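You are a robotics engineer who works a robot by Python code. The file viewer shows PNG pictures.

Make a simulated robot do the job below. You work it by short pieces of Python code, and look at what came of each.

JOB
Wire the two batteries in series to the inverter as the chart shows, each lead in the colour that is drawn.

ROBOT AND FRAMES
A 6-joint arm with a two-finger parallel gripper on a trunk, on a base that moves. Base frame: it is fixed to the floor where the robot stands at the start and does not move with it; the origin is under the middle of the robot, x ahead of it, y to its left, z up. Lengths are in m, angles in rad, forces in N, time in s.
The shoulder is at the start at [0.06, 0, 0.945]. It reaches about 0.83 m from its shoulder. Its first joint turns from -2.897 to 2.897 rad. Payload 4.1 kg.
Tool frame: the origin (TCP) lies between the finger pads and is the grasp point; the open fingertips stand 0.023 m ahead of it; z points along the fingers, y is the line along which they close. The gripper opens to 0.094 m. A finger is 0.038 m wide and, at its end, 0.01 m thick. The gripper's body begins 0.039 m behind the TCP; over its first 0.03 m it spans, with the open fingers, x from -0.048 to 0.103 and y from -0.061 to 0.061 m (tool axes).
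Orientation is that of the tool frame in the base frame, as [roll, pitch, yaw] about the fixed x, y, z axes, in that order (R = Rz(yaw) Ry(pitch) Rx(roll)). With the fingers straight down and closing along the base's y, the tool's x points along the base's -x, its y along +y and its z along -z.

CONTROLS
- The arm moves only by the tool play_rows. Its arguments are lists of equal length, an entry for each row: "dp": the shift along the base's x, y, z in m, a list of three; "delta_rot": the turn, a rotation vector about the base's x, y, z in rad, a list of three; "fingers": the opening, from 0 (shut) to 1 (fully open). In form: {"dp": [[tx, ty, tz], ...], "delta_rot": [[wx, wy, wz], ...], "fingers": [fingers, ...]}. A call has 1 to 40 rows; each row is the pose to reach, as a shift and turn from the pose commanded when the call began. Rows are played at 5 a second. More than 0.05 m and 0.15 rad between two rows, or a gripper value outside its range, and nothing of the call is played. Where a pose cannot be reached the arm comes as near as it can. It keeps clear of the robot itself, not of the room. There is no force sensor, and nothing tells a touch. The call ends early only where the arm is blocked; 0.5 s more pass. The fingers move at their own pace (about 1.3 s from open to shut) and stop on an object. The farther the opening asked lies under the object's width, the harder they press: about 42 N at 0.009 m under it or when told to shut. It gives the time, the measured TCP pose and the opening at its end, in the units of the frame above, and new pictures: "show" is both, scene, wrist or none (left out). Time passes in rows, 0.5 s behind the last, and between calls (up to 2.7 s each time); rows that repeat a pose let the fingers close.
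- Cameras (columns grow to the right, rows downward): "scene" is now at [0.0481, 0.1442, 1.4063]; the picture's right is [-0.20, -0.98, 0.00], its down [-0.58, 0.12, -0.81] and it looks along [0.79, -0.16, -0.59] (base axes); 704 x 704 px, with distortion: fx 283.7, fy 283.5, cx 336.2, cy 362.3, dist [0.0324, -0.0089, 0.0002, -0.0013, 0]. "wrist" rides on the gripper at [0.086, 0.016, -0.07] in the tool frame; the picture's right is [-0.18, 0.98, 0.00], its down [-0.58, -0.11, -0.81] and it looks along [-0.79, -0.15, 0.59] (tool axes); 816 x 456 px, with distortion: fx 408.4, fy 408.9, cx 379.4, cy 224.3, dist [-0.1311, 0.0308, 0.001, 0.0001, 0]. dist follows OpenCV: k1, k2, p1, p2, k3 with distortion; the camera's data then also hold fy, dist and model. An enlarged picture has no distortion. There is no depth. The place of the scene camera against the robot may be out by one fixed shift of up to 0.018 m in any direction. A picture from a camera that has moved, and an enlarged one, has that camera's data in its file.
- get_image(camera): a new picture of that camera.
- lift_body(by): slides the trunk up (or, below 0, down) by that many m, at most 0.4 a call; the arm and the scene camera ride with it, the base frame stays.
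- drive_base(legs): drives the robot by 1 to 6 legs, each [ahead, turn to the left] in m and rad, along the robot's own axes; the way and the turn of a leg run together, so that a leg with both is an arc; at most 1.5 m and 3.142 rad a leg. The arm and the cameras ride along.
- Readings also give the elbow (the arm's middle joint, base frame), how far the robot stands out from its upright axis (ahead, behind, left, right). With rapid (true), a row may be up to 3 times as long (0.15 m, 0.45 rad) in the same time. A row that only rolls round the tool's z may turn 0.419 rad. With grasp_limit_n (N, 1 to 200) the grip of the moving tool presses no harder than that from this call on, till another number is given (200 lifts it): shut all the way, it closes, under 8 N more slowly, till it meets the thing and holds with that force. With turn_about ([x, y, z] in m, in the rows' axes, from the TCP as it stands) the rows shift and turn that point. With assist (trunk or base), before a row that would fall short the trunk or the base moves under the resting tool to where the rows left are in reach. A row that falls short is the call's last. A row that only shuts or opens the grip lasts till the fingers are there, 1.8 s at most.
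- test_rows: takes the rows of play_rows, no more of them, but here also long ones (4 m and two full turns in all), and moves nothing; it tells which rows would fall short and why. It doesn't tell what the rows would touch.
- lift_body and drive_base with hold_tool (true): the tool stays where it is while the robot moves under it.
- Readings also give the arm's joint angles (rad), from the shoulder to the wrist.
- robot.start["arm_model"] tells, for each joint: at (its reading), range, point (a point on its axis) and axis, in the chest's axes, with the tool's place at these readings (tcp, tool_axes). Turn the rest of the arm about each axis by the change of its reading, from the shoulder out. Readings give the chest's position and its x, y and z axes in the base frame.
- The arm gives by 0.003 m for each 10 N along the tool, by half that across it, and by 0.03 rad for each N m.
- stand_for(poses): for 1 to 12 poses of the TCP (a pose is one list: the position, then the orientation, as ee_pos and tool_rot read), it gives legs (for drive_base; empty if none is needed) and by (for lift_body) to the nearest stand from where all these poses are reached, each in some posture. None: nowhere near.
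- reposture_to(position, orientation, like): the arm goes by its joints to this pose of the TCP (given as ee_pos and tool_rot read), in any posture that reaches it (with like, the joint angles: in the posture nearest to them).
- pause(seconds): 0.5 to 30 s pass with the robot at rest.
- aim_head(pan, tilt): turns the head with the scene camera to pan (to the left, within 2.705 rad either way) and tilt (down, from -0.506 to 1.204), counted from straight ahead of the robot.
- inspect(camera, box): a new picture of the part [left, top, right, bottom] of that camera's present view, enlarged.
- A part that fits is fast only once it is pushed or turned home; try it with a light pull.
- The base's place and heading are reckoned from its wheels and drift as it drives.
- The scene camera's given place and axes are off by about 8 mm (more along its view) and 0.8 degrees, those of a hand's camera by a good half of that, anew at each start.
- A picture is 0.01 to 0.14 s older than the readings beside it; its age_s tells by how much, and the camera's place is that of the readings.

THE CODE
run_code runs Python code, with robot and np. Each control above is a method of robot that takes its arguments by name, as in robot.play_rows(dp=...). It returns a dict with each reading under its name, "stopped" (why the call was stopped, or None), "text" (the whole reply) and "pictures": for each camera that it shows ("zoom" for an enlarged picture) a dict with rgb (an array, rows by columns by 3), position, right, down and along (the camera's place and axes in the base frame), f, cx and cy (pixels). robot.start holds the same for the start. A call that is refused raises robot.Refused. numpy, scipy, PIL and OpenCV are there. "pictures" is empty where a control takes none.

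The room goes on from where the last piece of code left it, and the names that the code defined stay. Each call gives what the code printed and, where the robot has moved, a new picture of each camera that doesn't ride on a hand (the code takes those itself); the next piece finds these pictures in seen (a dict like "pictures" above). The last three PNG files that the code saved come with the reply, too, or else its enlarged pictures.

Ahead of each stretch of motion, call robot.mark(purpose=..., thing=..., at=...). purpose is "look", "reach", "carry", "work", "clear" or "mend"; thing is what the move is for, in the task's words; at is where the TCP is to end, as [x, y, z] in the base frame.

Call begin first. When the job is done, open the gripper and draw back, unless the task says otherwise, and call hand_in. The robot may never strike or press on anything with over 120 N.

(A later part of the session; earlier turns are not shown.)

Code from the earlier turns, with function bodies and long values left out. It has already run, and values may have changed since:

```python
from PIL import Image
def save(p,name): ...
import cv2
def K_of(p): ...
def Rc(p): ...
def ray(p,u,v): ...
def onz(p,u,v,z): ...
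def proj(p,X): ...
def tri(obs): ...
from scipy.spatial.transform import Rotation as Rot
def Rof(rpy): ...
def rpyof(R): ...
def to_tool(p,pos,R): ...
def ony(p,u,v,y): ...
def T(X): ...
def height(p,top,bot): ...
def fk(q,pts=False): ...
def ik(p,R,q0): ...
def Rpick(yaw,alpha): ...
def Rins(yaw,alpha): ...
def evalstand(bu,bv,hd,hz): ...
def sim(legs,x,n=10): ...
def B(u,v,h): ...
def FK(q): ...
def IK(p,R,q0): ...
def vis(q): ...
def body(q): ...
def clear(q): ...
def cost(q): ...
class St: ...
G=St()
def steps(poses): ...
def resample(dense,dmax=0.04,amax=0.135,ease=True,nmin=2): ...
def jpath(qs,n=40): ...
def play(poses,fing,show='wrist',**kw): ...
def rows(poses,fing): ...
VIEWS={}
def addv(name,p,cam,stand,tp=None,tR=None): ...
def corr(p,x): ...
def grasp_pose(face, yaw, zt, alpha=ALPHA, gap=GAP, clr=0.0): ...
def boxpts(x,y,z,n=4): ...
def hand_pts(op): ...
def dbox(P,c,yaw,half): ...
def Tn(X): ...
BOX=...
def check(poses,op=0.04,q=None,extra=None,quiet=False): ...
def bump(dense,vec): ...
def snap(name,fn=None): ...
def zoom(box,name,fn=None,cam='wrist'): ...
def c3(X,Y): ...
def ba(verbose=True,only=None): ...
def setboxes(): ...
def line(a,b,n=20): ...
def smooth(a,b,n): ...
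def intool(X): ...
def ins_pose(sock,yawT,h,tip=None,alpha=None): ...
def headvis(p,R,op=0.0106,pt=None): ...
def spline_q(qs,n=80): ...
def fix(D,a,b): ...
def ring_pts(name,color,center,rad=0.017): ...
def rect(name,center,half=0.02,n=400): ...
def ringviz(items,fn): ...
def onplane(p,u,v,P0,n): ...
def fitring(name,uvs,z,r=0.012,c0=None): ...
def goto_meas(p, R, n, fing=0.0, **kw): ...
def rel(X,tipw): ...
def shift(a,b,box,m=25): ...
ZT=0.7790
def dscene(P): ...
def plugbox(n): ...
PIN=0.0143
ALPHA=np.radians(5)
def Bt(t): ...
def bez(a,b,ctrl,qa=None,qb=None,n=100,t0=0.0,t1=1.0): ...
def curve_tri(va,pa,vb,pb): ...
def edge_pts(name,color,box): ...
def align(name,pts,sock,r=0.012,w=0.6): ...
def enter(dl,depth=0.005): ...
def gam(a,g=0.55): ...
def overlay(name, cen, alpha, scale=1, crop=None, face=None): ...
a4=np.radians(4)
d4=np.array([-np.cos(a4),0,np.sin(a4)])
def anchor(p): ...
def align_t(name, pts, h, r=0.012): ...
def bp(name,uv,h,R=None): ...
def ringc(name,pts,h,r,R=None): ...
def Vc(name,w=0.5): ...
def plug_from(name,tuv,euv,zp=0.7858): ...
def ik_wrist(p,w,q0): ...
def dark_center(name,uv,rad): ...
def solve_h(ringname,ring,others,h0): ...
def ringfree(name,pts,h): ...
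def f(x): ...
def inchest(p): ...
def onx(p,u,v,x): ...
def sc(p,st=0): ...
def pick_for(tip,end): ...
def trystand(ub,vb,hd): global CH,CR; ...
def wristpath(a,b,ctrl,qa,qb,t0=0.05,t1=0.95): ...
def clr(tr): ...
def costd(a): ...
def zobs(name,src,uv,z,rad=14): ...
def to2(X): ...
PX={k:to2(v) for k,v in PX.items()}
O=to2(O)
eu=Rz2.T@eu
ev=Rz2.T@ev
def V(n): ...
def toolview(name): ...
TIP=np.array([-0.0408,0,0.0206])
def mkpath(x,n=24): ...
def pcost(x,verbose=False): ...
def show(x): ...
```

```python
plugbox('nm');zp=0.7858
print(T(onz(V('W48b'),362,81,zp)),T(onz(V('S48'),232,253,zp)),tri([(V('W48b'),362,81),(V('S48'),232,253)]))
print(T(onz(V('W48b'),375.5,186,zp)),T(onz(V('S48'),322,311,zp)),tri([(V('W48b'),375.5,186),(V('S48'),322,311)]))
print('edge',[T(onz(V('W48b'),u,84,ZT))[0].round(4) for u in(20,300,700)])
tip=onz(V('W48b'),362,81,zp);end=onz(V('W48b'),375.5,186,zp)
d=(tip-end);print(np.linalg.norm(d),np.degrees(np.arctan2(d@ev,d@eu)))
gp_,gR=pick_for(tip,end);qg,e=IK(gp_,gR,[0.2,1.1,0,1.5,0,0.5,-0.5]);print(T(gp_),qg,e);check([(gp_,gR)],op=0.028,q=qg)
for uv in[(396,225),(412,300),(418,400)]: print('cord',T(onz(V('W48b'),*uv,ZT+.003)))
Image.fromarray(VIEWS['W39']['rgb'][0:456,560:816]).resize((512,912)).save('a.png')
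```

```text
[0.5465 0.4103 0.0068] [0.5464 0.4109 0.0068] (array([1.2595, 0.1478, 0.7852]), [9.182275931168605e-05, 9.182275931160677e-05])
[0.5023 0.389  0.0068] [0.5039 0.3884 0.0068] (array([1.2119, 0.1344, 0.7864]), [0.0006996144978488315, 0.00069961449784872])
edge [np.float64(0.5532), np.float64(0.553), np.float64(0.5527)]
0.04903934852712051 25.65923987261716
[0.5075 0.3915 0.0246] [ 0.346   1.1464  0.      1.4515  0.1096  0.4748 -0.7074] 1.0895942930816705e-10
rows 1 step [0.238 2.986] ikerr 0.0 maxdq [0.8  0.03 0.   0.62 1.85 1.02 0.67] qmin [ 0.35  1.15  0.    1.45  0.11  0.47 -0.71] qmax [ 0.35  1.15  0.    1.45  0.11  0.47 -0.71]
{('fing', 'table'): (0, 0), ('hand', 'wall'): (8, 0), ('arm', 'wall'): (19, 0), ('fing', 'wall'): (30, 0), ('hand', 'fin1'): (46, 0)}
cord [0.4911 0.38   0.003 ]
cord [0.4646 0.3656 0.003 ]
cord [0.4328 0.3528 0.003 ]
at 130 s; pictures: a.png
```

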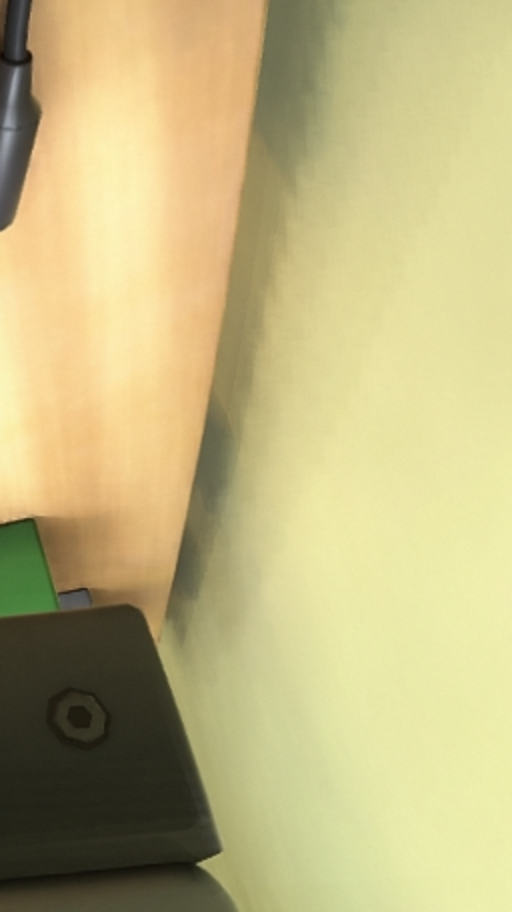

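```python
def wallimg(name,uw,vr=(0.15,0.62),hr=(0.01,0.13),res=0.001):
    p=V(name);vs=np.arange(*vr,res);hs=np.arange(*hr,res);VV,HH=np.meshgrid(vs,hs)
    X=O+eu*uw+VV[...,None]*ev+HH[...,None]*np.array([0,0,1.]);uv=proj(p,X.reshape(-1,3)).reshape(*VV.shape,2).astype('float32')
    cam=(X-p['position'])@Rc(p);ok=(np.hypot(cam[...,0],cam[...,1])<1.5*cam[...,2])
    im=cv2.remap(np.asarray(p['rgb']),uv[...,0],uv[...,1],cv2.INTER_LINEAR).astype(float)
    m=ok&(im[...,1]>90)&(im[...,1]>im[...,2]*1.15)&(np.abs(im[...,0]/np.maximum(im[...,1],1)-0.98)<0.09)
    m=cv2.erode(m.astype('uint8'),np.ones((7,7)))>0
    g=np.log(im.mean(2)+1);bl=lambda a,s:cv2.GaussianBlur(a,(0,0),s)
    hp_=bl(g*m,2)/np.maximum(bl(m*1.,2),1e-3)-bl(g*m,12)/np.maximum(bl(m*1.,12),1e-3)
    return hp_,cv2.erode(m.astype('uint8'),np.ones((11,11)))>0
for a,b in[('W18','W46'),('W31','W43'),('W6','W43'),('W31','W42'),('W2','W42'),('W6','W42'),('W38','W43'),('W39','W43'),('W38','W42')]:
    out=[]
    for uw in np.arange(0.55,0.625,0.005):
        A,ma=wallimg(a,uw,(0.0,0.7),(0.02,0.2));Bm,mb=wallimg(b,uw,(0.0,0.7),(0.02,0.2));m=ma&mb
        out.append(np.corrcoef(A[m],Bm[m])[0,1] if m.sum()>1500 else np.nan)
    print(a,b,m.sum(),np.round(out,2))
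print(np.arange(0.55,0.625,0.005))
```

```text
W18 W46 15476 [0.93 0.9  0.93 0.9  0.87 0.87 0.87 0.81 0.74 0.52 0.37 0.4  0.44 0.45
 0.43]
W31 W43 29449 [0.92 0.83 0.85 0.86 0.88 0.86 0.82 0.71 0.55 0.46 0.44 0.42 0.41 0.34
 0.24]
W6 W43 7813 [0.68 0.59 0.61 0.73 0.69 0.63 0.54 0.38 0.24 0.34 0.35 0.37 0.38 0.42
 0.51]
W31 W42 38808 [0.88 0.8  0.85 0.87 0.86 0.85 0.77 0.56 0.32 0.27 0.23 0.2  0.2  0.22
 0.13]
W2 W42 19333 [0.93 0.9  0.8  0.86 0.86 0.79 0.59 0.28 0.11 0.08 0.09 0.11 0.11 0.09
 0.07]
W6 W42 13545 [0.61 0.79 0.77 0.84 0.79 0.75 0.7  0.48 0.4  0.5  0.51 0.51 0.49 0.46
 0.47]
W38 W43 13034 [0.63 0.69 0.62 0.79 0.8  0.73 0.5  0.22 0.16 0.17 0.16 0.18 0.11 0.02
 0.02]
W39 W43 9625 [0.85 0.71 0.64 0.79 0.81 0.78 0.7  0.26 0.06 0.01 0.09 0.09 0.24 0.23
 0.33]
W38 W42 32842 [0.35 0.56 0.62 0.78 0.77 0.68 0.38 0.1  0.23 0.16 0.07 0.06 0.06 0.06
 0.08]
[0.55  0.555 0.56  0.565 0.57  0.575 0.58  0.585 0.59  0.595 0.6   0.605
 0.61  0.615 0.62 ]
at 130 s; pictures: none, as the robot has not moved
```

```python
BOX['arch_b']=([0.37,0.27,0.135],0,[0.025,0.035,0.047])
tip=0.5*(onz(V('W48b'),362,81,zp)+onz(V('S48'),232,253,zp));end=0.5*(onz(V('W48b'),375.5,186,zp)+onz(V('S48'),322,311,zp))
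gp_,gR=pick_for(tip,end);d=(tip-end);d/=np.linalg.norm(d)
hp=gp_+[0,0,0.05]-d*0.012;qh,e=IK(hp,gR,qg);print(qh,T(hp))
hz=G.R[:,2]*[1,1,0];hz/=np.linalg.norm(hz)
pa=G.p-hz*0.028+[0,0,0.012];pb=G.p-hz*0.034+[0,0,0.10]-ev*0.012
Rb_=Rot.from_euler('z',0.14).as_matrix()@G.R
D1=bez((G.p,G.R),(pb,Rb_),[G.p-hz*0.045,G.p-hz*0.036+[0,0,0.03]],t0=0.25,n=30)
qb_,_=IK(pb,Rb_,G.q)
D2=wristpath((pb,Rb_),(hp,gR),[pb+[0,0,0.05],B(0.47,0.23,0.27),B(0.49,0.37,0.24),hp+[0,0,0.07]],qb_,qh,t0=0.0,t1=0.8)
P=resample(D1+D2[1:],dmax=0.026,amax=0.125);Q,_=check(P,op=0.025)
for i,(p,R) in enumerate(P):
    if i%2==0:
        o=check([(p,R)],op=0.025,q=Q[i],quiet=True)[1];print(i,T(p).round(3),Q[i].round(2),{k[0][0]+k[1]:round(v[0]*1000) for k,v in o.items() if v[0]<0.035 and k[1] in('chart','wall','arch_b','arch_g','fin1')})
print(robot.test_rows(**rows(P,0.2))['text'])
```

```text
[ 0.3615  0.9975  0.      1.5688  0.108   0.5083 -0.7389] [0.4971 0.3857 0.0746]
rows 36 step [0.026 0.124] ikerr 0.0 maxdq [0.05 0.08 0.   0.04 0.07 0.04 0.07] qmin [ 0.36  0.63  0.    1.57  0.11  0.51 -0.74] qmax [1.28 1.11 0.   2.17 1.93 1.5  0.16]
{('fing', 'arch_n'): (-24, 0), ('fing', 'arch_b'): (-17, 0), ('hand', 'arch_n'): (-9, 0), ('hand', 'arch_g'): (0, 0), ('fing', 'plug_nm'): (4, 0), ('fing', 'arch_g'): (5, 3), ('fing', 'plug_np'): (8, 0), ('fing', 'green'): (10, 0), ('hand', 'inv'): (12, 0), ('hand', 'arch_b'): (16, 31), ('arm', 'inv'): (17, 0), ('hand', 'wall'): (17, 35), ('hand', 'chart'): (25, 1), ('arm', 'wall'): (30, 35), ('hand', 'green'): (36, 0), ('fing', 'inv'): (40, 0), ('fing', 'wall'): (41, 35), ('hand', 'fin1'): (43, 35)}
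0 [0.341 0.243 0.126] [ 1.17  1.11  0.    2.08  1.93  1.5  -0.05] {'farch_g': 9, 'farch_b': -17, 'harch_g': 0, 'hchart': 26}
2 [0.315 0.235 0.157] [ 1.26  1.01  0.    2.14  1.8   1.49 -0.01] {'farch_g': 7, 'farch_b': 7, 'harch_g': 25, 'hchart': 27}
4 [0.316 0.228 0.208] [1.28 0.85 0.   2.17 1.7  1.47 0.12] {'farch_g': 9, 'farch_b': 14, 'harch_g': 23}
6 [0.322 0.226 0.239] [1.27 0.74 0.   2.15 1.59 1.42 0.13] {'farch_b': 35, 'harch_g': 32}
8 [0.338 0.229 0.25 ] [1.22 0.69 0.   2.08 1.48 1.35 0.07] {}
10 [0.357 0.234 0.255] [1.15 0.66 0.   2.01 1.37 1.29 0.  ] {}
12 [0.376 0.242 0.257] [ 1.08  0.64  0.    1.95  1.26  1.22 -0.06] {}
14 [0.395 0.252 0.256] [ 1.01  0.63  0.    1.89  1.15  1.15 -0.12] {}
16 [0.413 0.264 0.253] [ 0.93  0.63  0.    1.83  1.04  1.08 -0.19] {}
18 [0.43  0.278 0.248] [ 0.85  0.63  0.    1.79  0.93  1.01 -0.26] {}
20 [0.445 0.293 0.24 ] [ 0.77  0.64  0.    1.75  0.81  0.94 -0.33] {}
22 [0.458 0.309 0.23 ] [ 0.69  0.65  0.    1.73  0.69  0.87 -0.4 ] {}
24 [0.469 0.325 0.217] [ 0.61  0.66  0.    1.71  0.57  0.79 -0.47] {}
26 [0.478 0.34  0.202] [ 0.54  0.69  0.    1.7   0.45  0.72 -0.54] {}
28 [0.486 0.355 0.183] [ 0.47  0.72  0.    1.7   0.32  0.64 -0.61] {}
30 [0.491 0.367 0.162] [ 0.42  0.76  0.    1.7   0.19  0.56 -0.69] {'hwall': 29, 'harch_b': 25}
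32 [0.495 0.38  0.128] [ 0.37  0.85  0.    1.67  0.11  0.51 -0.74] {'hwall': 22, 'harch_b': 17}
34 [0.497 0.386 0.084] [ 0.36  0.97  0.    1.59  0.11  0.51 -0.74] {'hwall': 18, 'harch_b': 20, 'awall': 31}
every row is in reach
at 130 s; pictures: scene
```

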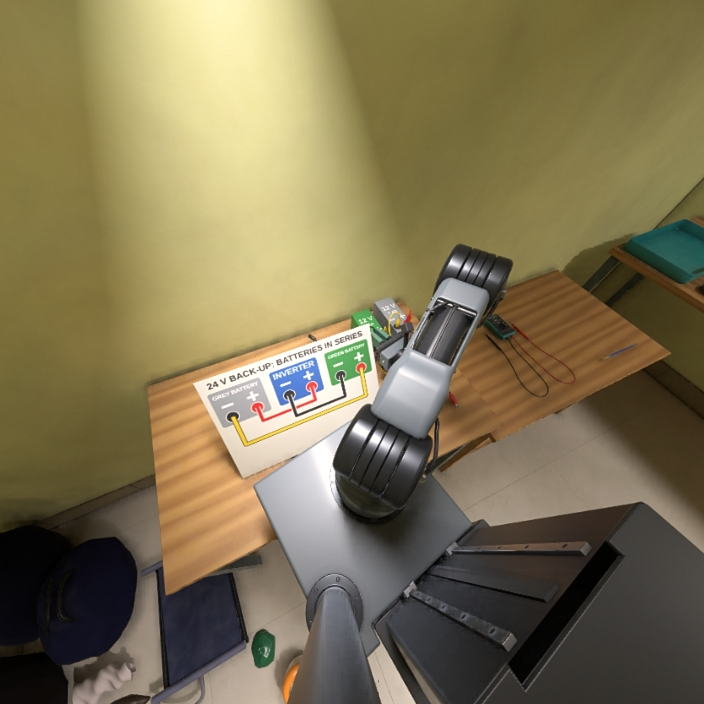

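```python
robot.mark(purpose='clear',thing='black plug in green battery -',at=P[4][0].tolist())
pn=(G.p-[0,0,0.001],G.R)
r=play([pn,pn]+P[:5],[0.2]*7,show='none');snap('W49','a.png');zoom([300,270,440,410],'S49','b.png','scene');PREST=P[5:]
```

```text
t 131.6 stopped None T [0.3163 0.2276 0.2081] err mm [ 0.4 -0.5  0.3] rot [0.003 0.003 0.   ] open 0.0187 q [1.28 0.84 0.   2.18 1.7  1.46 0.12] chest [0.6685, 0.3041, 1.1531]
at 132 s; pictures: scene, a.png, b.png
```

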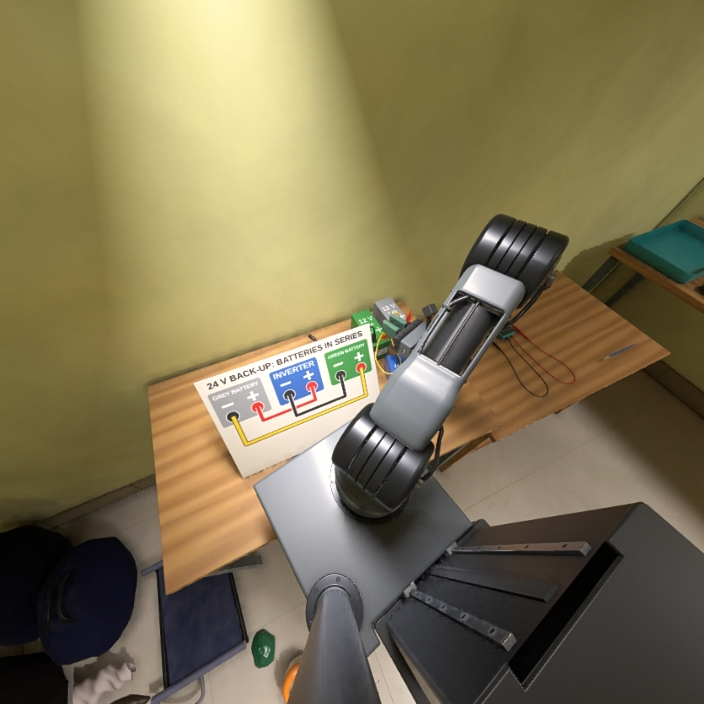

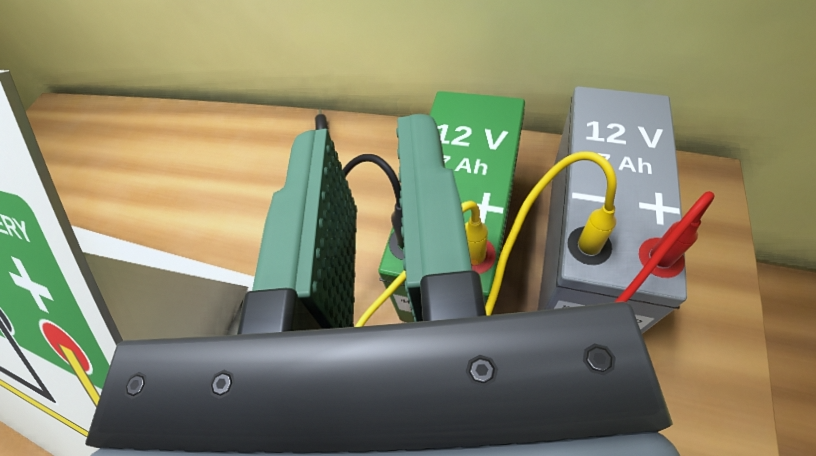

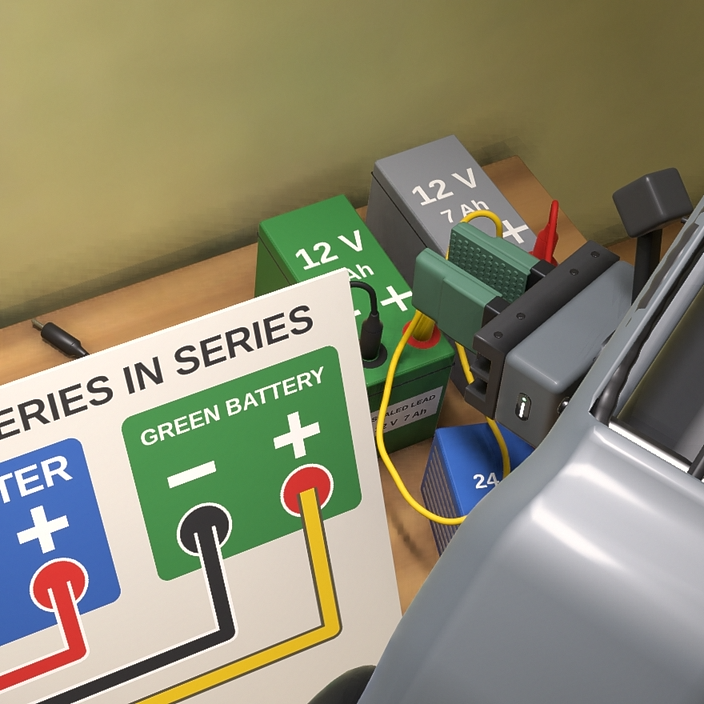

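```python
robot.mark(purpose='reach',thing='black lead, second plug',at=gp_.tolist())
r=play(PREST,list(np.linspace(0.2,0.31,4))+[0.31]*(len(PREST)-4),show='none');snap('W50','a.png');zoom([270,40,560,220],'W50a','b.png');zoom([260,260,380,380],'S50','c.png','scene')
```

```text
t 138.1 stopped None T [0.4988 0.3839 0.0747] err mm [ 1.3 -2.1  0.1] rot [0.003 0.004 0.002] open 0.0295 q [ 0.36  1.    0.    1.56  0.11  0.52 -0.74] chest [0.6686, 0.3043, 1.1528]
at 138 s; pictures: scene, a.png, b.png, c.png
```

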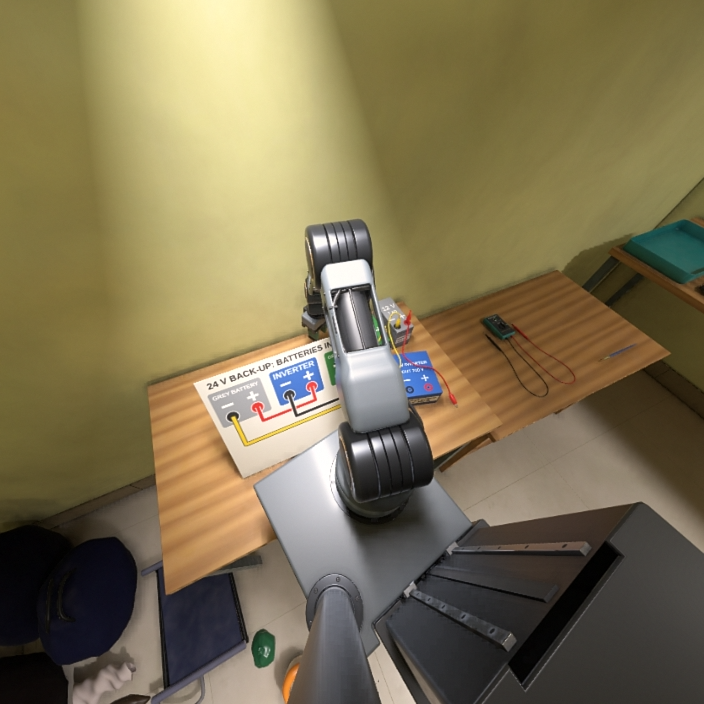

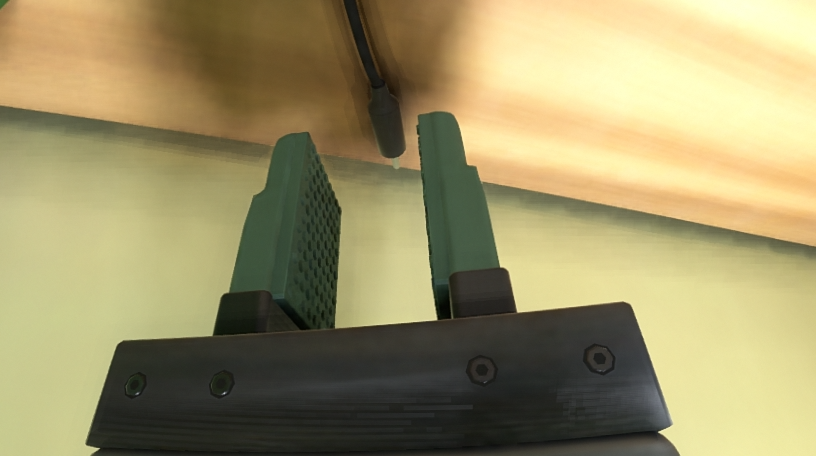

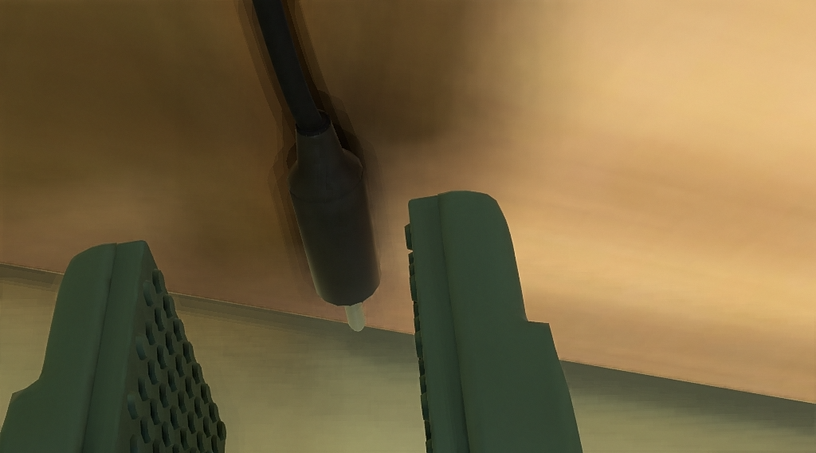

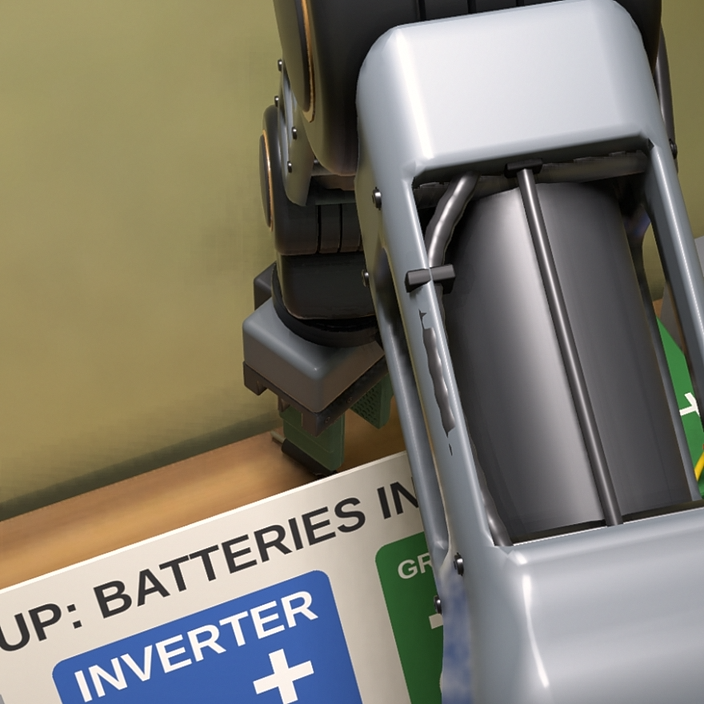

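```python
tip,d,yaw=plug_from('W50a',(357.5,328),(313,124))
gp_,gR=grasp_pose(tip-d*PIN,yaw,0.7789,alpha=ALPHA,gap=0.0085)
P=resample(bez((G.p,G.R),(gp_,gR),[G.p-[0,0,0.02],gp_+[0,0,0.015]-d*0.002]),dmax=0.012);check(P,op=0.028)
r=play(P,0.29,show='none');zoom([270,60,520,280],'W51a')
Image.fromarray(np.concatenate([gam(VIEWS['W40a']['rgb'],0.7),gam(VIEWS['W51a']['rgb'],0.7)],0)).save('a.png')
```

```text
tip [0.549  0.4126 0.0068] end [0.5028 0.3897 0.0068] L 0.0516 yaw 26.4
rows 7 step [0.01  0.001] ikerr 0.0 maxdq [0.01 0.03 0.   0.03 0.   0.01 0.01] qmin [ 0.34  1.01  0.    1.44  0.11  0.48 -0.74] qmax [ 0.36  1.15  0.    1.56  0.11  0.5  -0.72]
{('fing', 'table'): (0, 6), ('hand', 'wall'): (5, 6), ('arm', 'wall'): (17, 6), ('hand', 'arch_b'): (20, 0), ('fing', 'wall'): (27, 6), ('hand', 'fin1'): (42, 1)}
t 140.0 stopped None T [0.5118 0.3931 0.0258] err mm [ 1.9 -0.4  1.3] rot [-0.001  0.004 -0.001] open 0.0279 q [ 0.34  1.15  0.    1.43  0.1   0.49 -0.7 ] chest [0.6681, 0.3047, 1.1529]
at 140 s; pictures: scene, a.png
```

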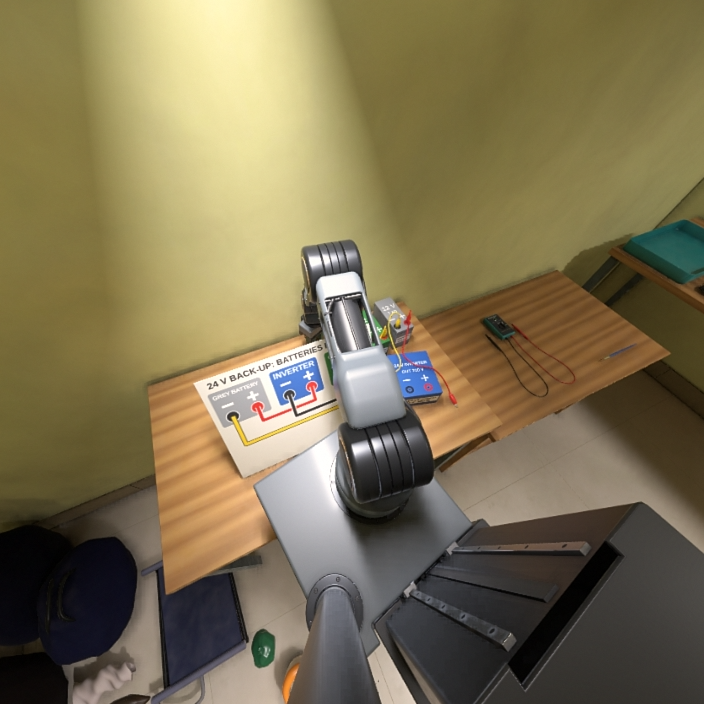

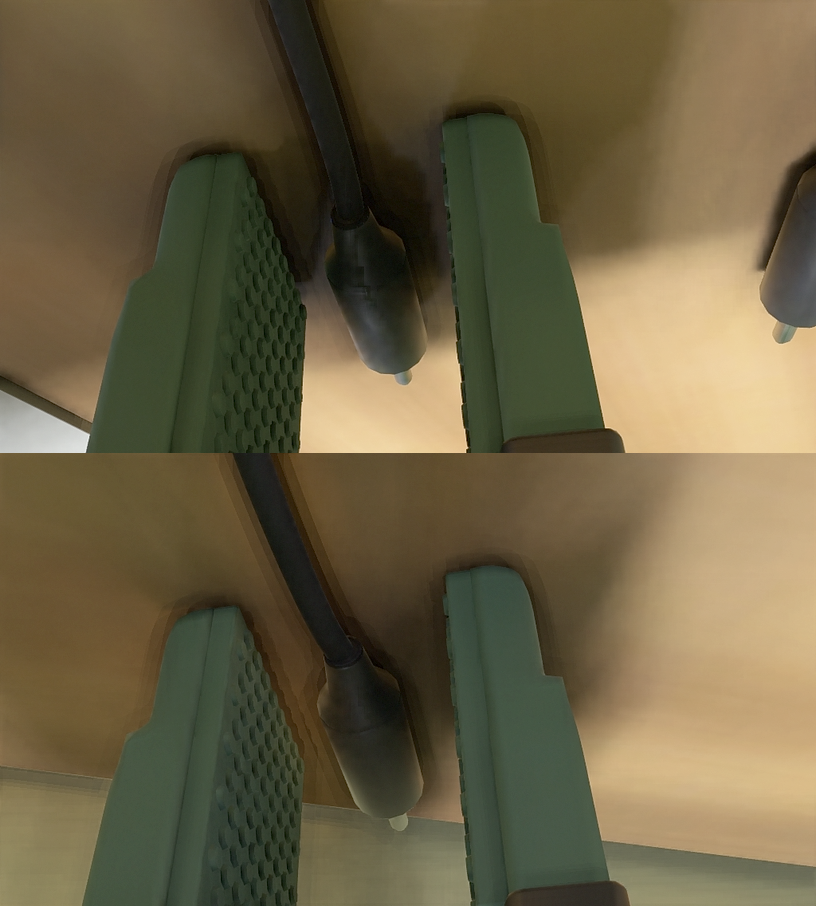

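```python
r=play([(G.p,G.R)],[0.0],show='none');zoom([340,200,420,270],'W52c');zoom([250,130,530,320],'W52a')
TIP=np.array([-0.0392,0,0.0210])
Image.fromarray(overlay('W52c',TIP,a4,1,None,TIP-d4*PIN)).save('a.png')
for yw in(-15,-8,0,5):
    ps=ins_pose(PX['im'],yw,-0.014);q,e=IK(*ps,[1.6,1.1,0,2.1,1.5,1.4,0]);o=check([ps],op=0.02,q=q,quiet=True)[1];print(yw,q.round(2),round(e,4),{k[0][0]+k[1]:round(v[0]*1000) for k,v in o.items() if v[0]<0.07})
hp,hR=ins_pose(PX['im'],-4,0.012);qh,e=IK(hp,hR,[1.6,1.1,0,2.1,1.5,1.4,0])
D=wristpath((G.p,G.R),(hp,hR),[G.p+[0,0,0.12]-d*0.03,B(0.49,0.32,0.28),B(0.43,0.19,0.30),B(0.22,0.20,0.27),B(0.16,0.22,0.20),hp+[0,0,0.04]],G.q,qh,t0=0.1,t1=0.8)
P=resample(D,dmax=0.028,amax=0.125);Q,_=check(P,op=0.012,extra=[TIP])
for i,(p,R) in enumerate(P):
    if i%2==0:
        o=check([(p,R)],op=0.012,q=Q[i],quiet=True,extra=[TIP])[1];print(i,T(p+R@TIP).round(3),Q[i].round(2),(R[:,2]@np.stack([eu,ev,[0,0,1]],1)).round(2),{k[0][0]+k[1]:round(v[0]*1000) for k,v in o.items() if v[0]<0.04 and k[1] in('chart','wall','arch_b','arch_g','arch_n','fin1','plate')})
print(robot.test_rows(**rows(P[:40],0.))['text'])
```

```text
t 140.8 stopped None T [0.512  0.3936 0.0257] err mm [ 2.2 -0.   1.2] rot [-0.001  0.006 -0.001] open 0.0105 q [ 0.34  1.15  0.    1.43  0.1   0.5  -0.7 ] chest [0.6685, 0.3045, 1.1528]
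-15 [ 1.76  1.27  0.    2.32  1.83  1.6  -0.44] 0.0 {'finv': 7, 'fchart': 64, 'hinv': 38, 'hfoot': 68, 'hplate': 58, 'hchart': 51, 'htable': 53, 'aplate': 31, 'atable': 58}
-8 [ 1.79  1.25  0.    2.27  1.7   1.53 -0.38] 0.0 {'finv': 7, 'fchart': 66, 'hinv': 30, 'hchart': 60, 'htable': 53, 'aplate': 52, 'atable': 59}
0 [ 1.79  1.23  0.    2.21  1.56  1.48 -0.29] 0.0 {'finv': 7, 'fchart': 69, 'hinv': 20, 'hchart': 70, 'htable': 53, 'atable': 59}
5 [ 1.78  1.22  0.    2.16  1.48  1.46 -0.24] 0.0 {'finv': 7, 'fchart': 69, 'hinv': 13, 'htable': 53, 'atable': 59}
rows 34 step [0.028 0.124] ikerr 0.0 maxdq [0.08 0.1  0.   0.06 0.08 0.05 0.02] qmin [ 0.35  0.59  0.    1.47  0.11  0.48 -0.72] qmax [ 1.79  1.14  0.    2.4   1.63  1.5  -0.31]
{('hand', 'wall'): (7, 0), ('fing', 'table'): (9, 0), ('fing', 'inv'): (13, 33), ('hand', 'chart'): (17, 12), ('arm', 'wall'): (19, 0), ('hand', 'arch_b'): (21, 2), ('fing', 'wall'): (23, 0), ('fing', 'arch_b'): (31, 12), ('fing', 'arch_g'): (34, 23), ('hand', 'inv'): (34, 33), ('hand', 'arch_g'): (40, 17), ('fing', 'arch_n'): (40, 25), ('hand', 'fin1'): (43, 2)}
0 [0.545 0.41  0.016] [ 0.35  1.12  0.    1.47  0.11  0.48 -0.72] [ 0.08  0.04 -1.  ] {'fwall': 23, 'hwall': 7, 'harch_b': 29, 'awall': 19}
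2 [0.537 0.4   0.064] [ 0.37  0.98  0.    1.59  0.11  0.48 -0.72] [ 0.11  0.03 -0.99] {'fwall': 31, 'hwall': 17, 'harch_b': 21, 'awall': 32}
4 [0.532 0.379 0.106] [ 0.43  0.88  0.    1.63  0.26  0.58 -0.68] [ 0.1   0.12 -0.99] {'fwall': 36, 'hwall': 27, 'harch_b': 24, 'awall': 39}
6 [0.524 0.355 0.142] [ 0.5   0.8   0.    1.66  0.4   0.68 -0.64] [ 0.12  0.22 -0.97] {'harch_b': 31}
8 [0.512 0.328 0.174] [ 0.59  0.73  0.    1.69  0.54  0.77 -0.6 ] [ 0.17  0.32 -0.93] {'harch_b': 32, 'hchart': 38}
10 [0.493 0.301 0.198] [ 0.69  0.68  0.    1.73  0.68  0.86 -0.56] [ 0.23  0.42 -0.88] {'farch_b': 38, 'harch_b': 37, 'hchart': 27}
12 [0.469 0.275 0.215] [ 0.8   0.63  0.    1.78  0.81  0.95 -0.53] [ 0.31  0.5  -0.81] {'farch_b': 31, 'hchart': 17}
14 [0.44  0.253 0.224] [ 0.9   0.61  0.    1.85  0.93  1.03 -0.5 ] [ 0.4   0.56 -0.72] {'farch_b': 38, 'hchart': 30}
16 [0.409 0.236 0.228] [ 1.01  0.59  0.    1.92  1.04  1.11 -0.47] [ 0.5   0.59 -0.63] {'farch_b': 39}
18 [0.378 0.223 0.226] [ 1.12  0.59  0.    1.99  1.15  1.18 -0.44] [ 0.61  0.6  -0.52] {}
20 [0.348 0.214 0.221] [ 1.22  0.61  0.    2.07  1.26  1.25 -0.41] [ 0.71  0.57 -0.41] {}
22 [0.318 0.208 0.214] [ 1.31  0.63  0.    2.15  1.36  1.32 -0.38] [ 0.81  0.5  -0.31] {'farch_g': 35}
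24 [0.29  0.206 0.204] [ 1.4   0.67  0.    2.23  1.45  1.38 -0.36] [ 0.89  0.4  -0.21] {'farch_g': 39}
26 [0.264 0.206 0.193] [ 1.49  0.73  0.    2.31  1.55  1.44 -0.33] [ 0.96  0.26 -0.13] {}
28 [0.236 0.208 0.177] [ 1.59  0.8   0.    2.38  1.63  1.5  -0.31] [ 0.99  0.11 -0.07] {}
30 [0.194 0.215 0.139] [ 1.74  0.93  0.    2.4   1.63  1.5  -0.31] [ 1.   -0.03 -0.08] {}
32 [0.181 0.223 0.092] [ 1.79  1.11  0.    2.33  1.63  1.5  -0.31] [ 0.99 -0.07 -0.09] {}
every row is in reach
at 141 s; pictures: scene, a.png
```

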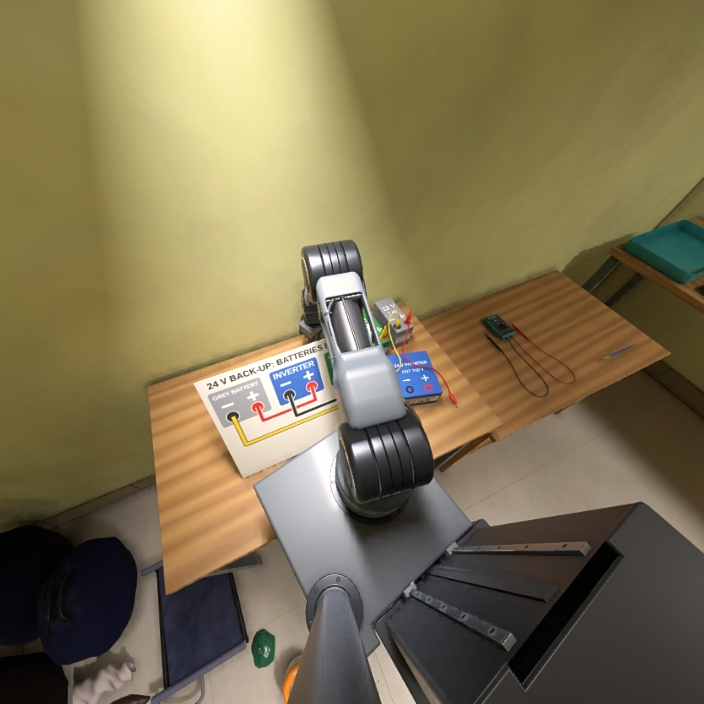

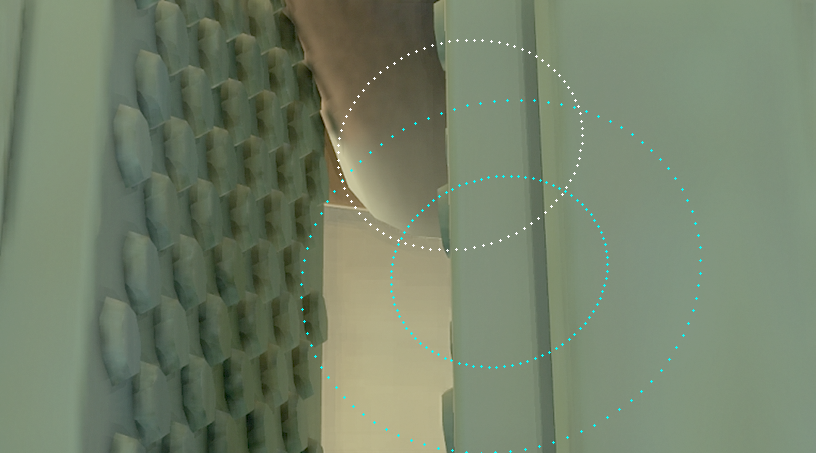

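```python
TIP=np.array([-0.0390,0,0.0213])
D=wristpath((G.p,G.R),(hp,hR),[G.p+[0,0,0.14]-d*0.035,B(0.49,0.38,0.36),B(0.42,0.23,0.39),B(0.24,0.21,0.33),B(0.16,0.22,0.21),hp+[0,0,0.04]],G.q,qh,t0=0.12,t1=0.75)
P=resample(D,dmax=0.028,amax=0.125);Q,_=check(P,op=0.012,extra=[TIP])
for i,(p,R) in enumerate(P):
    if i%2==0:
        o=check([(p,R)],op=0.012,q=Q[i],quiet=True,extra=[TIP])[1];print(i,T(p+R@TIP).round(3),round(np.linalg.norm(p+R@[0.012,0,0.017]-PX['nm']-[0,0,0.04]),3),(R[:,2]@np.stack([eu,ev,[0,0,1]],1)).round(2),{k[0][0]+k[1]:round(v[0]*1000) for k,v in o.items() if v[0]<0.05 and k[1] in('chart','wall','arch_b','arch_g','arch_n','fin1','plate')})
print(robot.test_rows(**rows(P[:40],0.))['text'])
```

```text
rows 36 step [0.027 0.122] ikerr 0.0 maxdq [0.07 0.1  0.   0.07 0.08 0.05 0.02] qmin [ 0.34  0.4   0.    1.47  0.11  0.48 -0.72] qmax [ 1.79  1.14  0.    2.45  1.63  1.5  -0.31]
{('hand', 'wall'): (7, 0), ('fing', 'table'): (9, 0), ('fing', 'inv'): (13, 35), ('arm', 'wall'): (19, 0), ('fing', 'wall'): (24, 0), ('hand', 'arch_b'): (24, 3), ('hand', 'inv'): (34, 35), ('hand', 'chart'): (38, 10), ('fing', 'chart'): (41, 22), ('hand', 'fin1'): (42, 2)}
0 [0.544 0.41  0.016] 0.227 [ 0.08  0.04 -1.  ] {'fwall': 24, 'hwall': 7, 'hfin1': 47, 'harch_b': 30, 'awall': 19}
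2 [0.537 0.405 0.064] 0.198 [ 0.1   0.03 -0.99] {'fwall': 31, 'hwall': 16, 'hfin1': 42, 'harch_b': 25, 'awall': 32}
4 [0.532 0.395 0.114] 0.177 [ 0.12  0.08 -0.99] {'fwall': 36, 'hwall': 26, 'harch_b': 29, 'awall': 42}
6 [0.526 0.38  0.159] 0.168 [ 0.13  0.18 -0.97] {'fwall': 42, 'hwall': 38, 'harch_b': 48}
8 [0.517 0.362 0.2  ] 0.167 [ 0.18  0.29 -0.94] {'hchart': 45}
10 [0.503 0.342 0.236] 0.171 [ 0.24  0.39 -0.89] {'hchart': 38}
12 [0.482 0.318 0.265] 0.175 [ 0.32  0.48 -0.82] {}
14 [0.457 0.295 0.283] 0.179 [ 0.41  0.54 -0.74] {}
16 [0.427 0.273 0.292] 0.18 [ 0.5   0.58 -0.64] {'hchart': 49}
18 [0.397 0.256 0.291] 0.18 [ 0.6   0.59 -0.54] {}
20 [0.367 0.242 0.285] 0.179 [ 0.7   0.57 -0.43] {'fchart': 46}
22 [0.339 0.232 0.274] 0.177 [ 0.79  0.52 -0.32] {'fchart': 41}
24 [0.312 0.225 0.261] 0.177 [ 0.87  0.44 -0.22] {'fchart': 46}
26 [0.287 0.22  0.246] 0.176 [ 0.94  0.33 -0.13] {}
28 [0.261 0.217 0.226] 0.177 [ 0.98  0.19 -0.07] {}
30 [0.22  0.215 0.186] 0.18 [ 1.    0.06 -0.08] {}
32 [0.191 0.218 0.139] 0.186 [ 1.   -0.04 -0.08] {}
34 [0.181 0.223 0.092] 0.188 [ 0.99 -0.07 -0.09] {}
every row is in reach
at 141 s; pictures: scene
```

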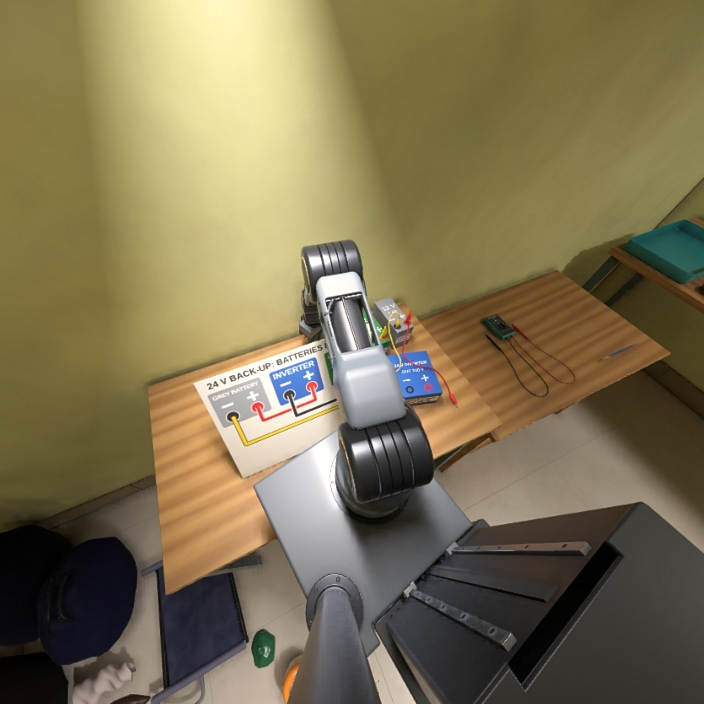

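```python
robot.mark(purpose='carry',thing='black lead plug to inverter -',at=ins_pose(PX['im'],-4,-0.014)[0].tolist())
r=play(P[:28],0.0,show='none');snap('W53','a.png');zoom([320,270,460,410],'S53','b.png','scene');PREST=P[28:]
```

```text
t 146.9 stopped None T [0.2553 0.2326 0.2738] err mm [1.9 0.2 0.3] rot [-0.004  0.004  0.004] open 0.0105 q [ 1.45  0.58  0.    2.39  1.6   1.47 -0.32] chest [0.6686, 0.3045, 1.1528]
at 147 s; pictures: scene, a.png, b.png
```

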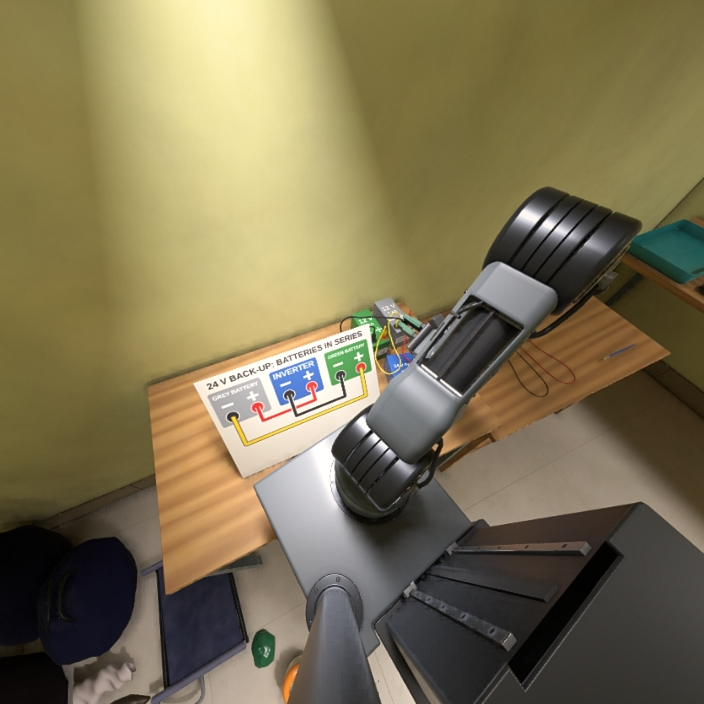

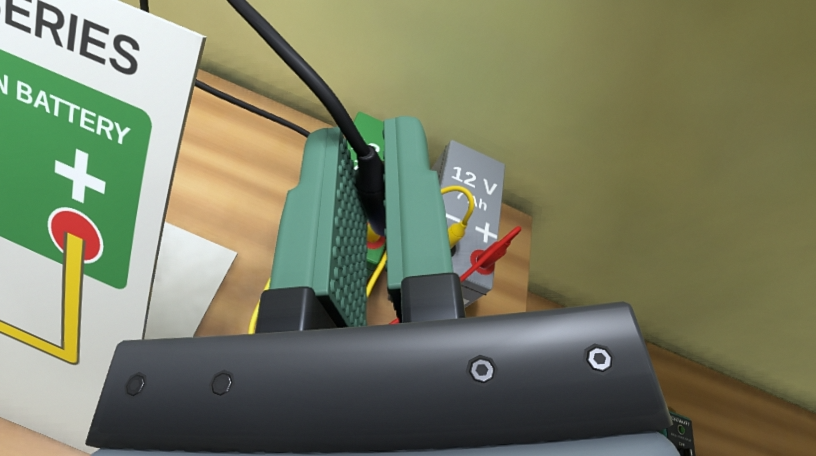

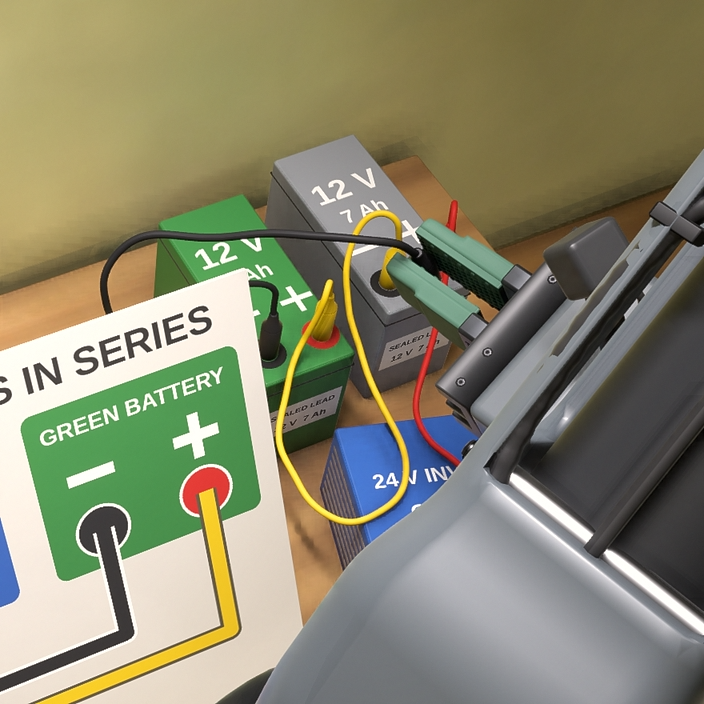

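```python
sa=[(415,250),(385,243),(340,237),(290,234),(240,234),(190,234),(150,236),(120,252),(105,280),(108,312)]
print(curve_tri('W53',[(366,152),(350,128),(325,95),(295,62),(260,25),(234,0),(144,3)],'S53',sa).round(3))
print([ (T(onz(V('S53'),*uv,ZT+h)).round(3)) for uv in[(150,236),(105,280)] for h in(0.2,0.25,0.3)])
print(T(onz(V('W53'),197,84,ZT+0.17)))
```

```text
[[ 0.609  0.239 -0.076  0.   ]
 [ 0.274  0.249  0.288  0.   ]
 [ 0.28   0.259  0.289  0.   ]
 [ 0.283  0.271  0.293  0.   ]
 [ 0.313  0.294  0.277  0.   ]
 [ 0.299  0.297  0.293  0.   ]
 [ 0.348  0.37   0.237  0.   ]]
[array([0.4  , 0.318, 0.2  ]), array([0.359, 0.34 , 0.25 ]), array([0.319, 0.362, 0.3  ]), array([0.381, 0.355, 0.2  ]), array([0.341, 0.374, 0.25 ]), array([0.302, 0.392, 0.3  ])]
[0.3736 0.3593 0.17  ]
at 147 s; pictures: none, as the robot has not moved
```

```python
D=bez((G.p,G.R),(hp,hR),[B(0.265,0.15,0.265),B(0.23,0.15,0.19),B(0.165,0.215,0.18),hp+[0,0,0.025]],t0=0,t1=0.6)
P=resample(D,dmax=0.022,amax=0.1);check(P,op=0.012,extra=[TIP]);print(np.array([T(p+R@TIP) for p,R in P]).round(3))
t=robot.test_rows(**rows(P,0.))['text'];print(t)
if t.startswith('every'):
    r=play(P,0.0,show='none');snap('W54','a.png');zoom([330,280,470,420],'S54','b.png','scene');zoom([340,215,420,300],'W54c');zoom([440,170,680,320],'W54e')
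    Image.fromarray(np.concatenate([overlay('W54c',TIP+d4*0.012,a4,1,None,TIP-d4*PIN),VIEWS['W54e']['rgb']],0)).save('c.png')
```

```text
rows 13 step [0.02  0.092] ikerr 0.0 maxdq [0.04 0.06 0.   0.04 0.04 0.01 0.07] qmin [ 1.45  0.59  0.    2.28  1.61  1.48 -0.31] qmax [ 1.79  1.14  0.    2.38  1.75  1.5  -0.09]
{('fing', 'inv'): (13, 12), ('hand', 'inv'): (34, 12)}
[[0.276 0.213 0.236]
 [0.276 0.199 0.232]
 [0.274 0.183 0.221]
 [0.267 0.172 0.207]
 [0.256 0.168 0.19 ]
 [0.242 0.172 0.174]
 [0.229 0.18  0.159]
 [0.215 0.19  0.146]
 [0.203 0.199 0.134]
 [0.192 0.21  0.12 ]
 [0.184 0.219 0.104]
 [0.181 0.223 0.09 ]
 [0.181 0.223 0.083]]
every row is in reach
t 150.0 stopped None T [0.1676 0.225  0.1233] err mm [ 4.3 -0.2 -0.4] rot [-0.002  0.002  0.002] open 0.0105 q [ 1.78  1.14  0.    2.31  1.64  1.5  -0.31] chest [0.6685, 0.3045, 1.1528]
at 150 s; pictures: scene, a.png, b.png, c.png
```

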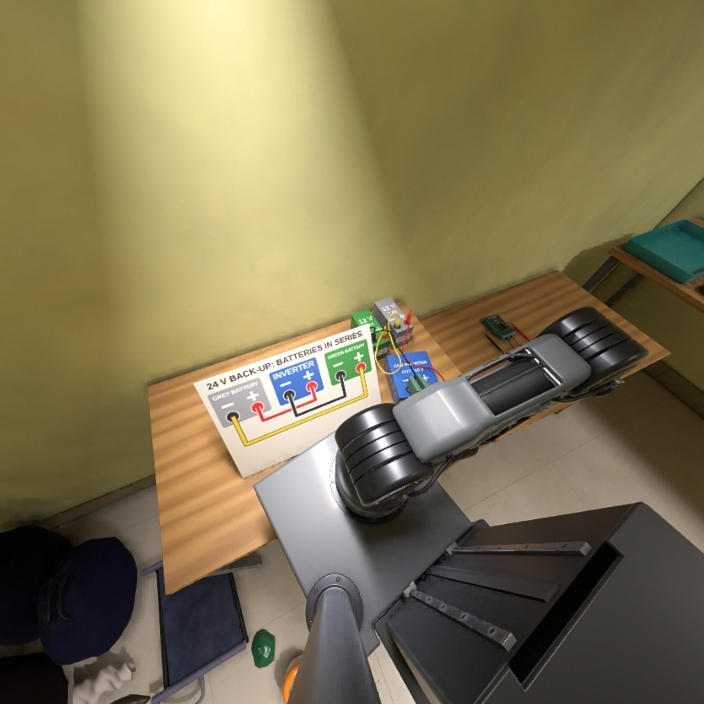

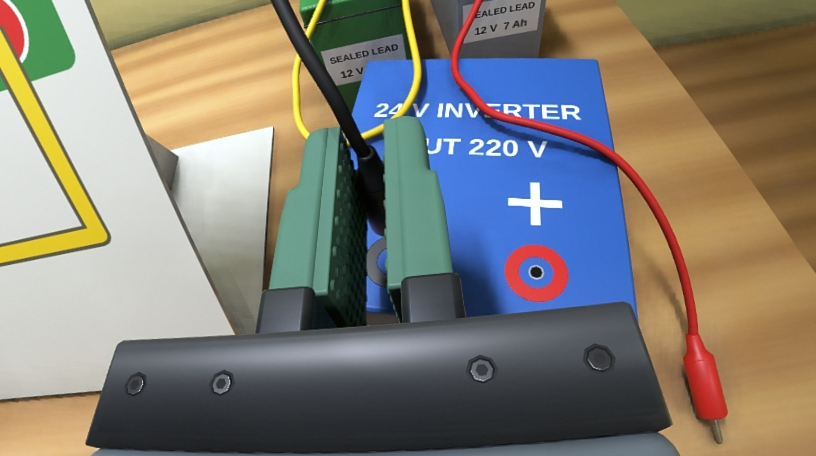

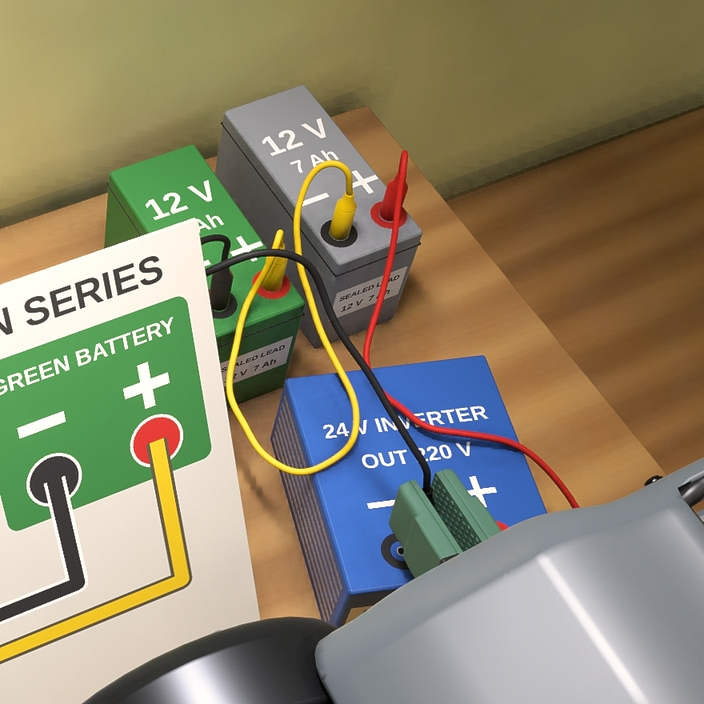

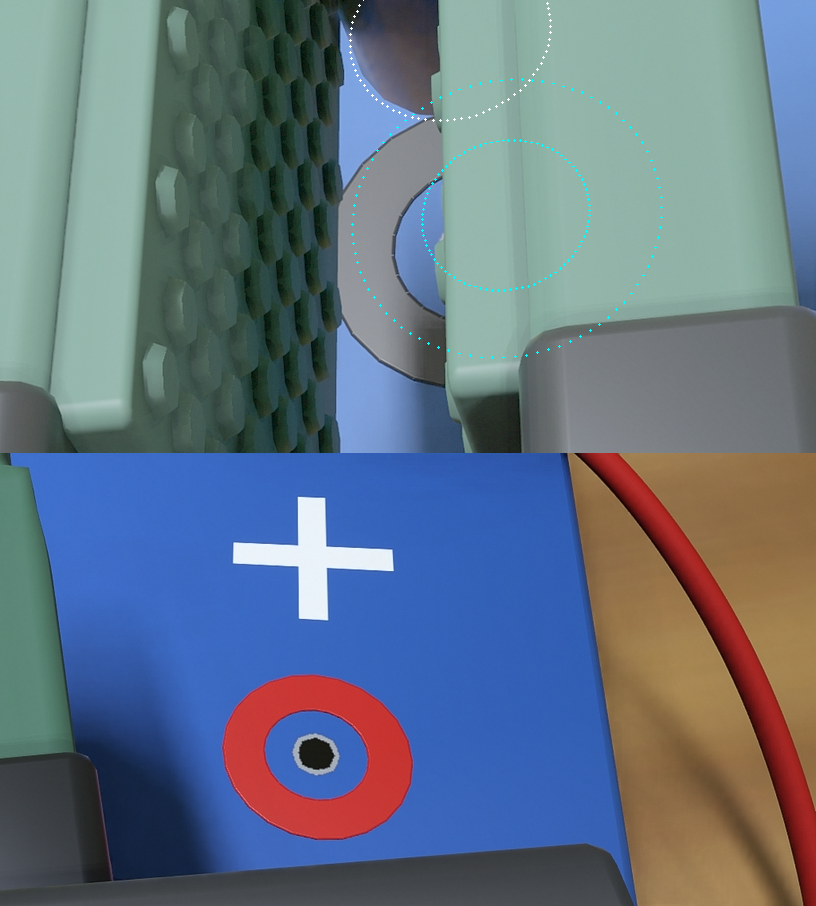

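```python
uvp=dark_center('W54e',(316,301),30)
ring=[(432,119),(392,137),(362,165),(341,203),(341,320),(358,348),(385,368),(415,380),(444,386)];ringi=[(441,178),(413,198),(398,222),(393,252),(400,282),(420,307),(444,318)]
solve_h('W54c',ring,[(lambda h:bp('W54e',uvp,h)[:2],np.linalg.norm(PX['ip']-PX['im']))],0.012)
for h in(0.012,):
    align_t('W54c',ring,h);align_t('W54c',ringi,h,r=0.0065)
print([round(np.linalg.norm(bp('W54e',uv,0.012)-bp('W54e',uvp,0.012)),4) for uv in[(223,296),(412,312),(310,222),(325,386)]])
V('W54');print(T(VIEWS['W54']['tp']+VIEWS['W54']['tR']@TIP),T(PX['im']))
zoom([620,290,780,456],'W54r','a.png')
```

```text
0.01 [-3.58 -1.6   0.  ] [np.float64(-1.4)]
0.012 [-2.6 -2.1  0. ] [np.float64(-0.42)]
0.014 [-1.61 -2.59  0.  ] [np.float64(0.55)]
n 9 res 0.24 along,lat,dz [ -2.6   -2.14 -12.  ]
n 7 res 0.07 along,lat,dz [ -2.56  -2.4  -12.  ]
[np.float64(0.0118), np.float64(0.0118), np.float64(0.0119), np.float64(0.0119)]
[0.1848 0.2233 0.083 ] [0.1808 0.2232 0.0708]
at 150 s; pictures: a.png
```

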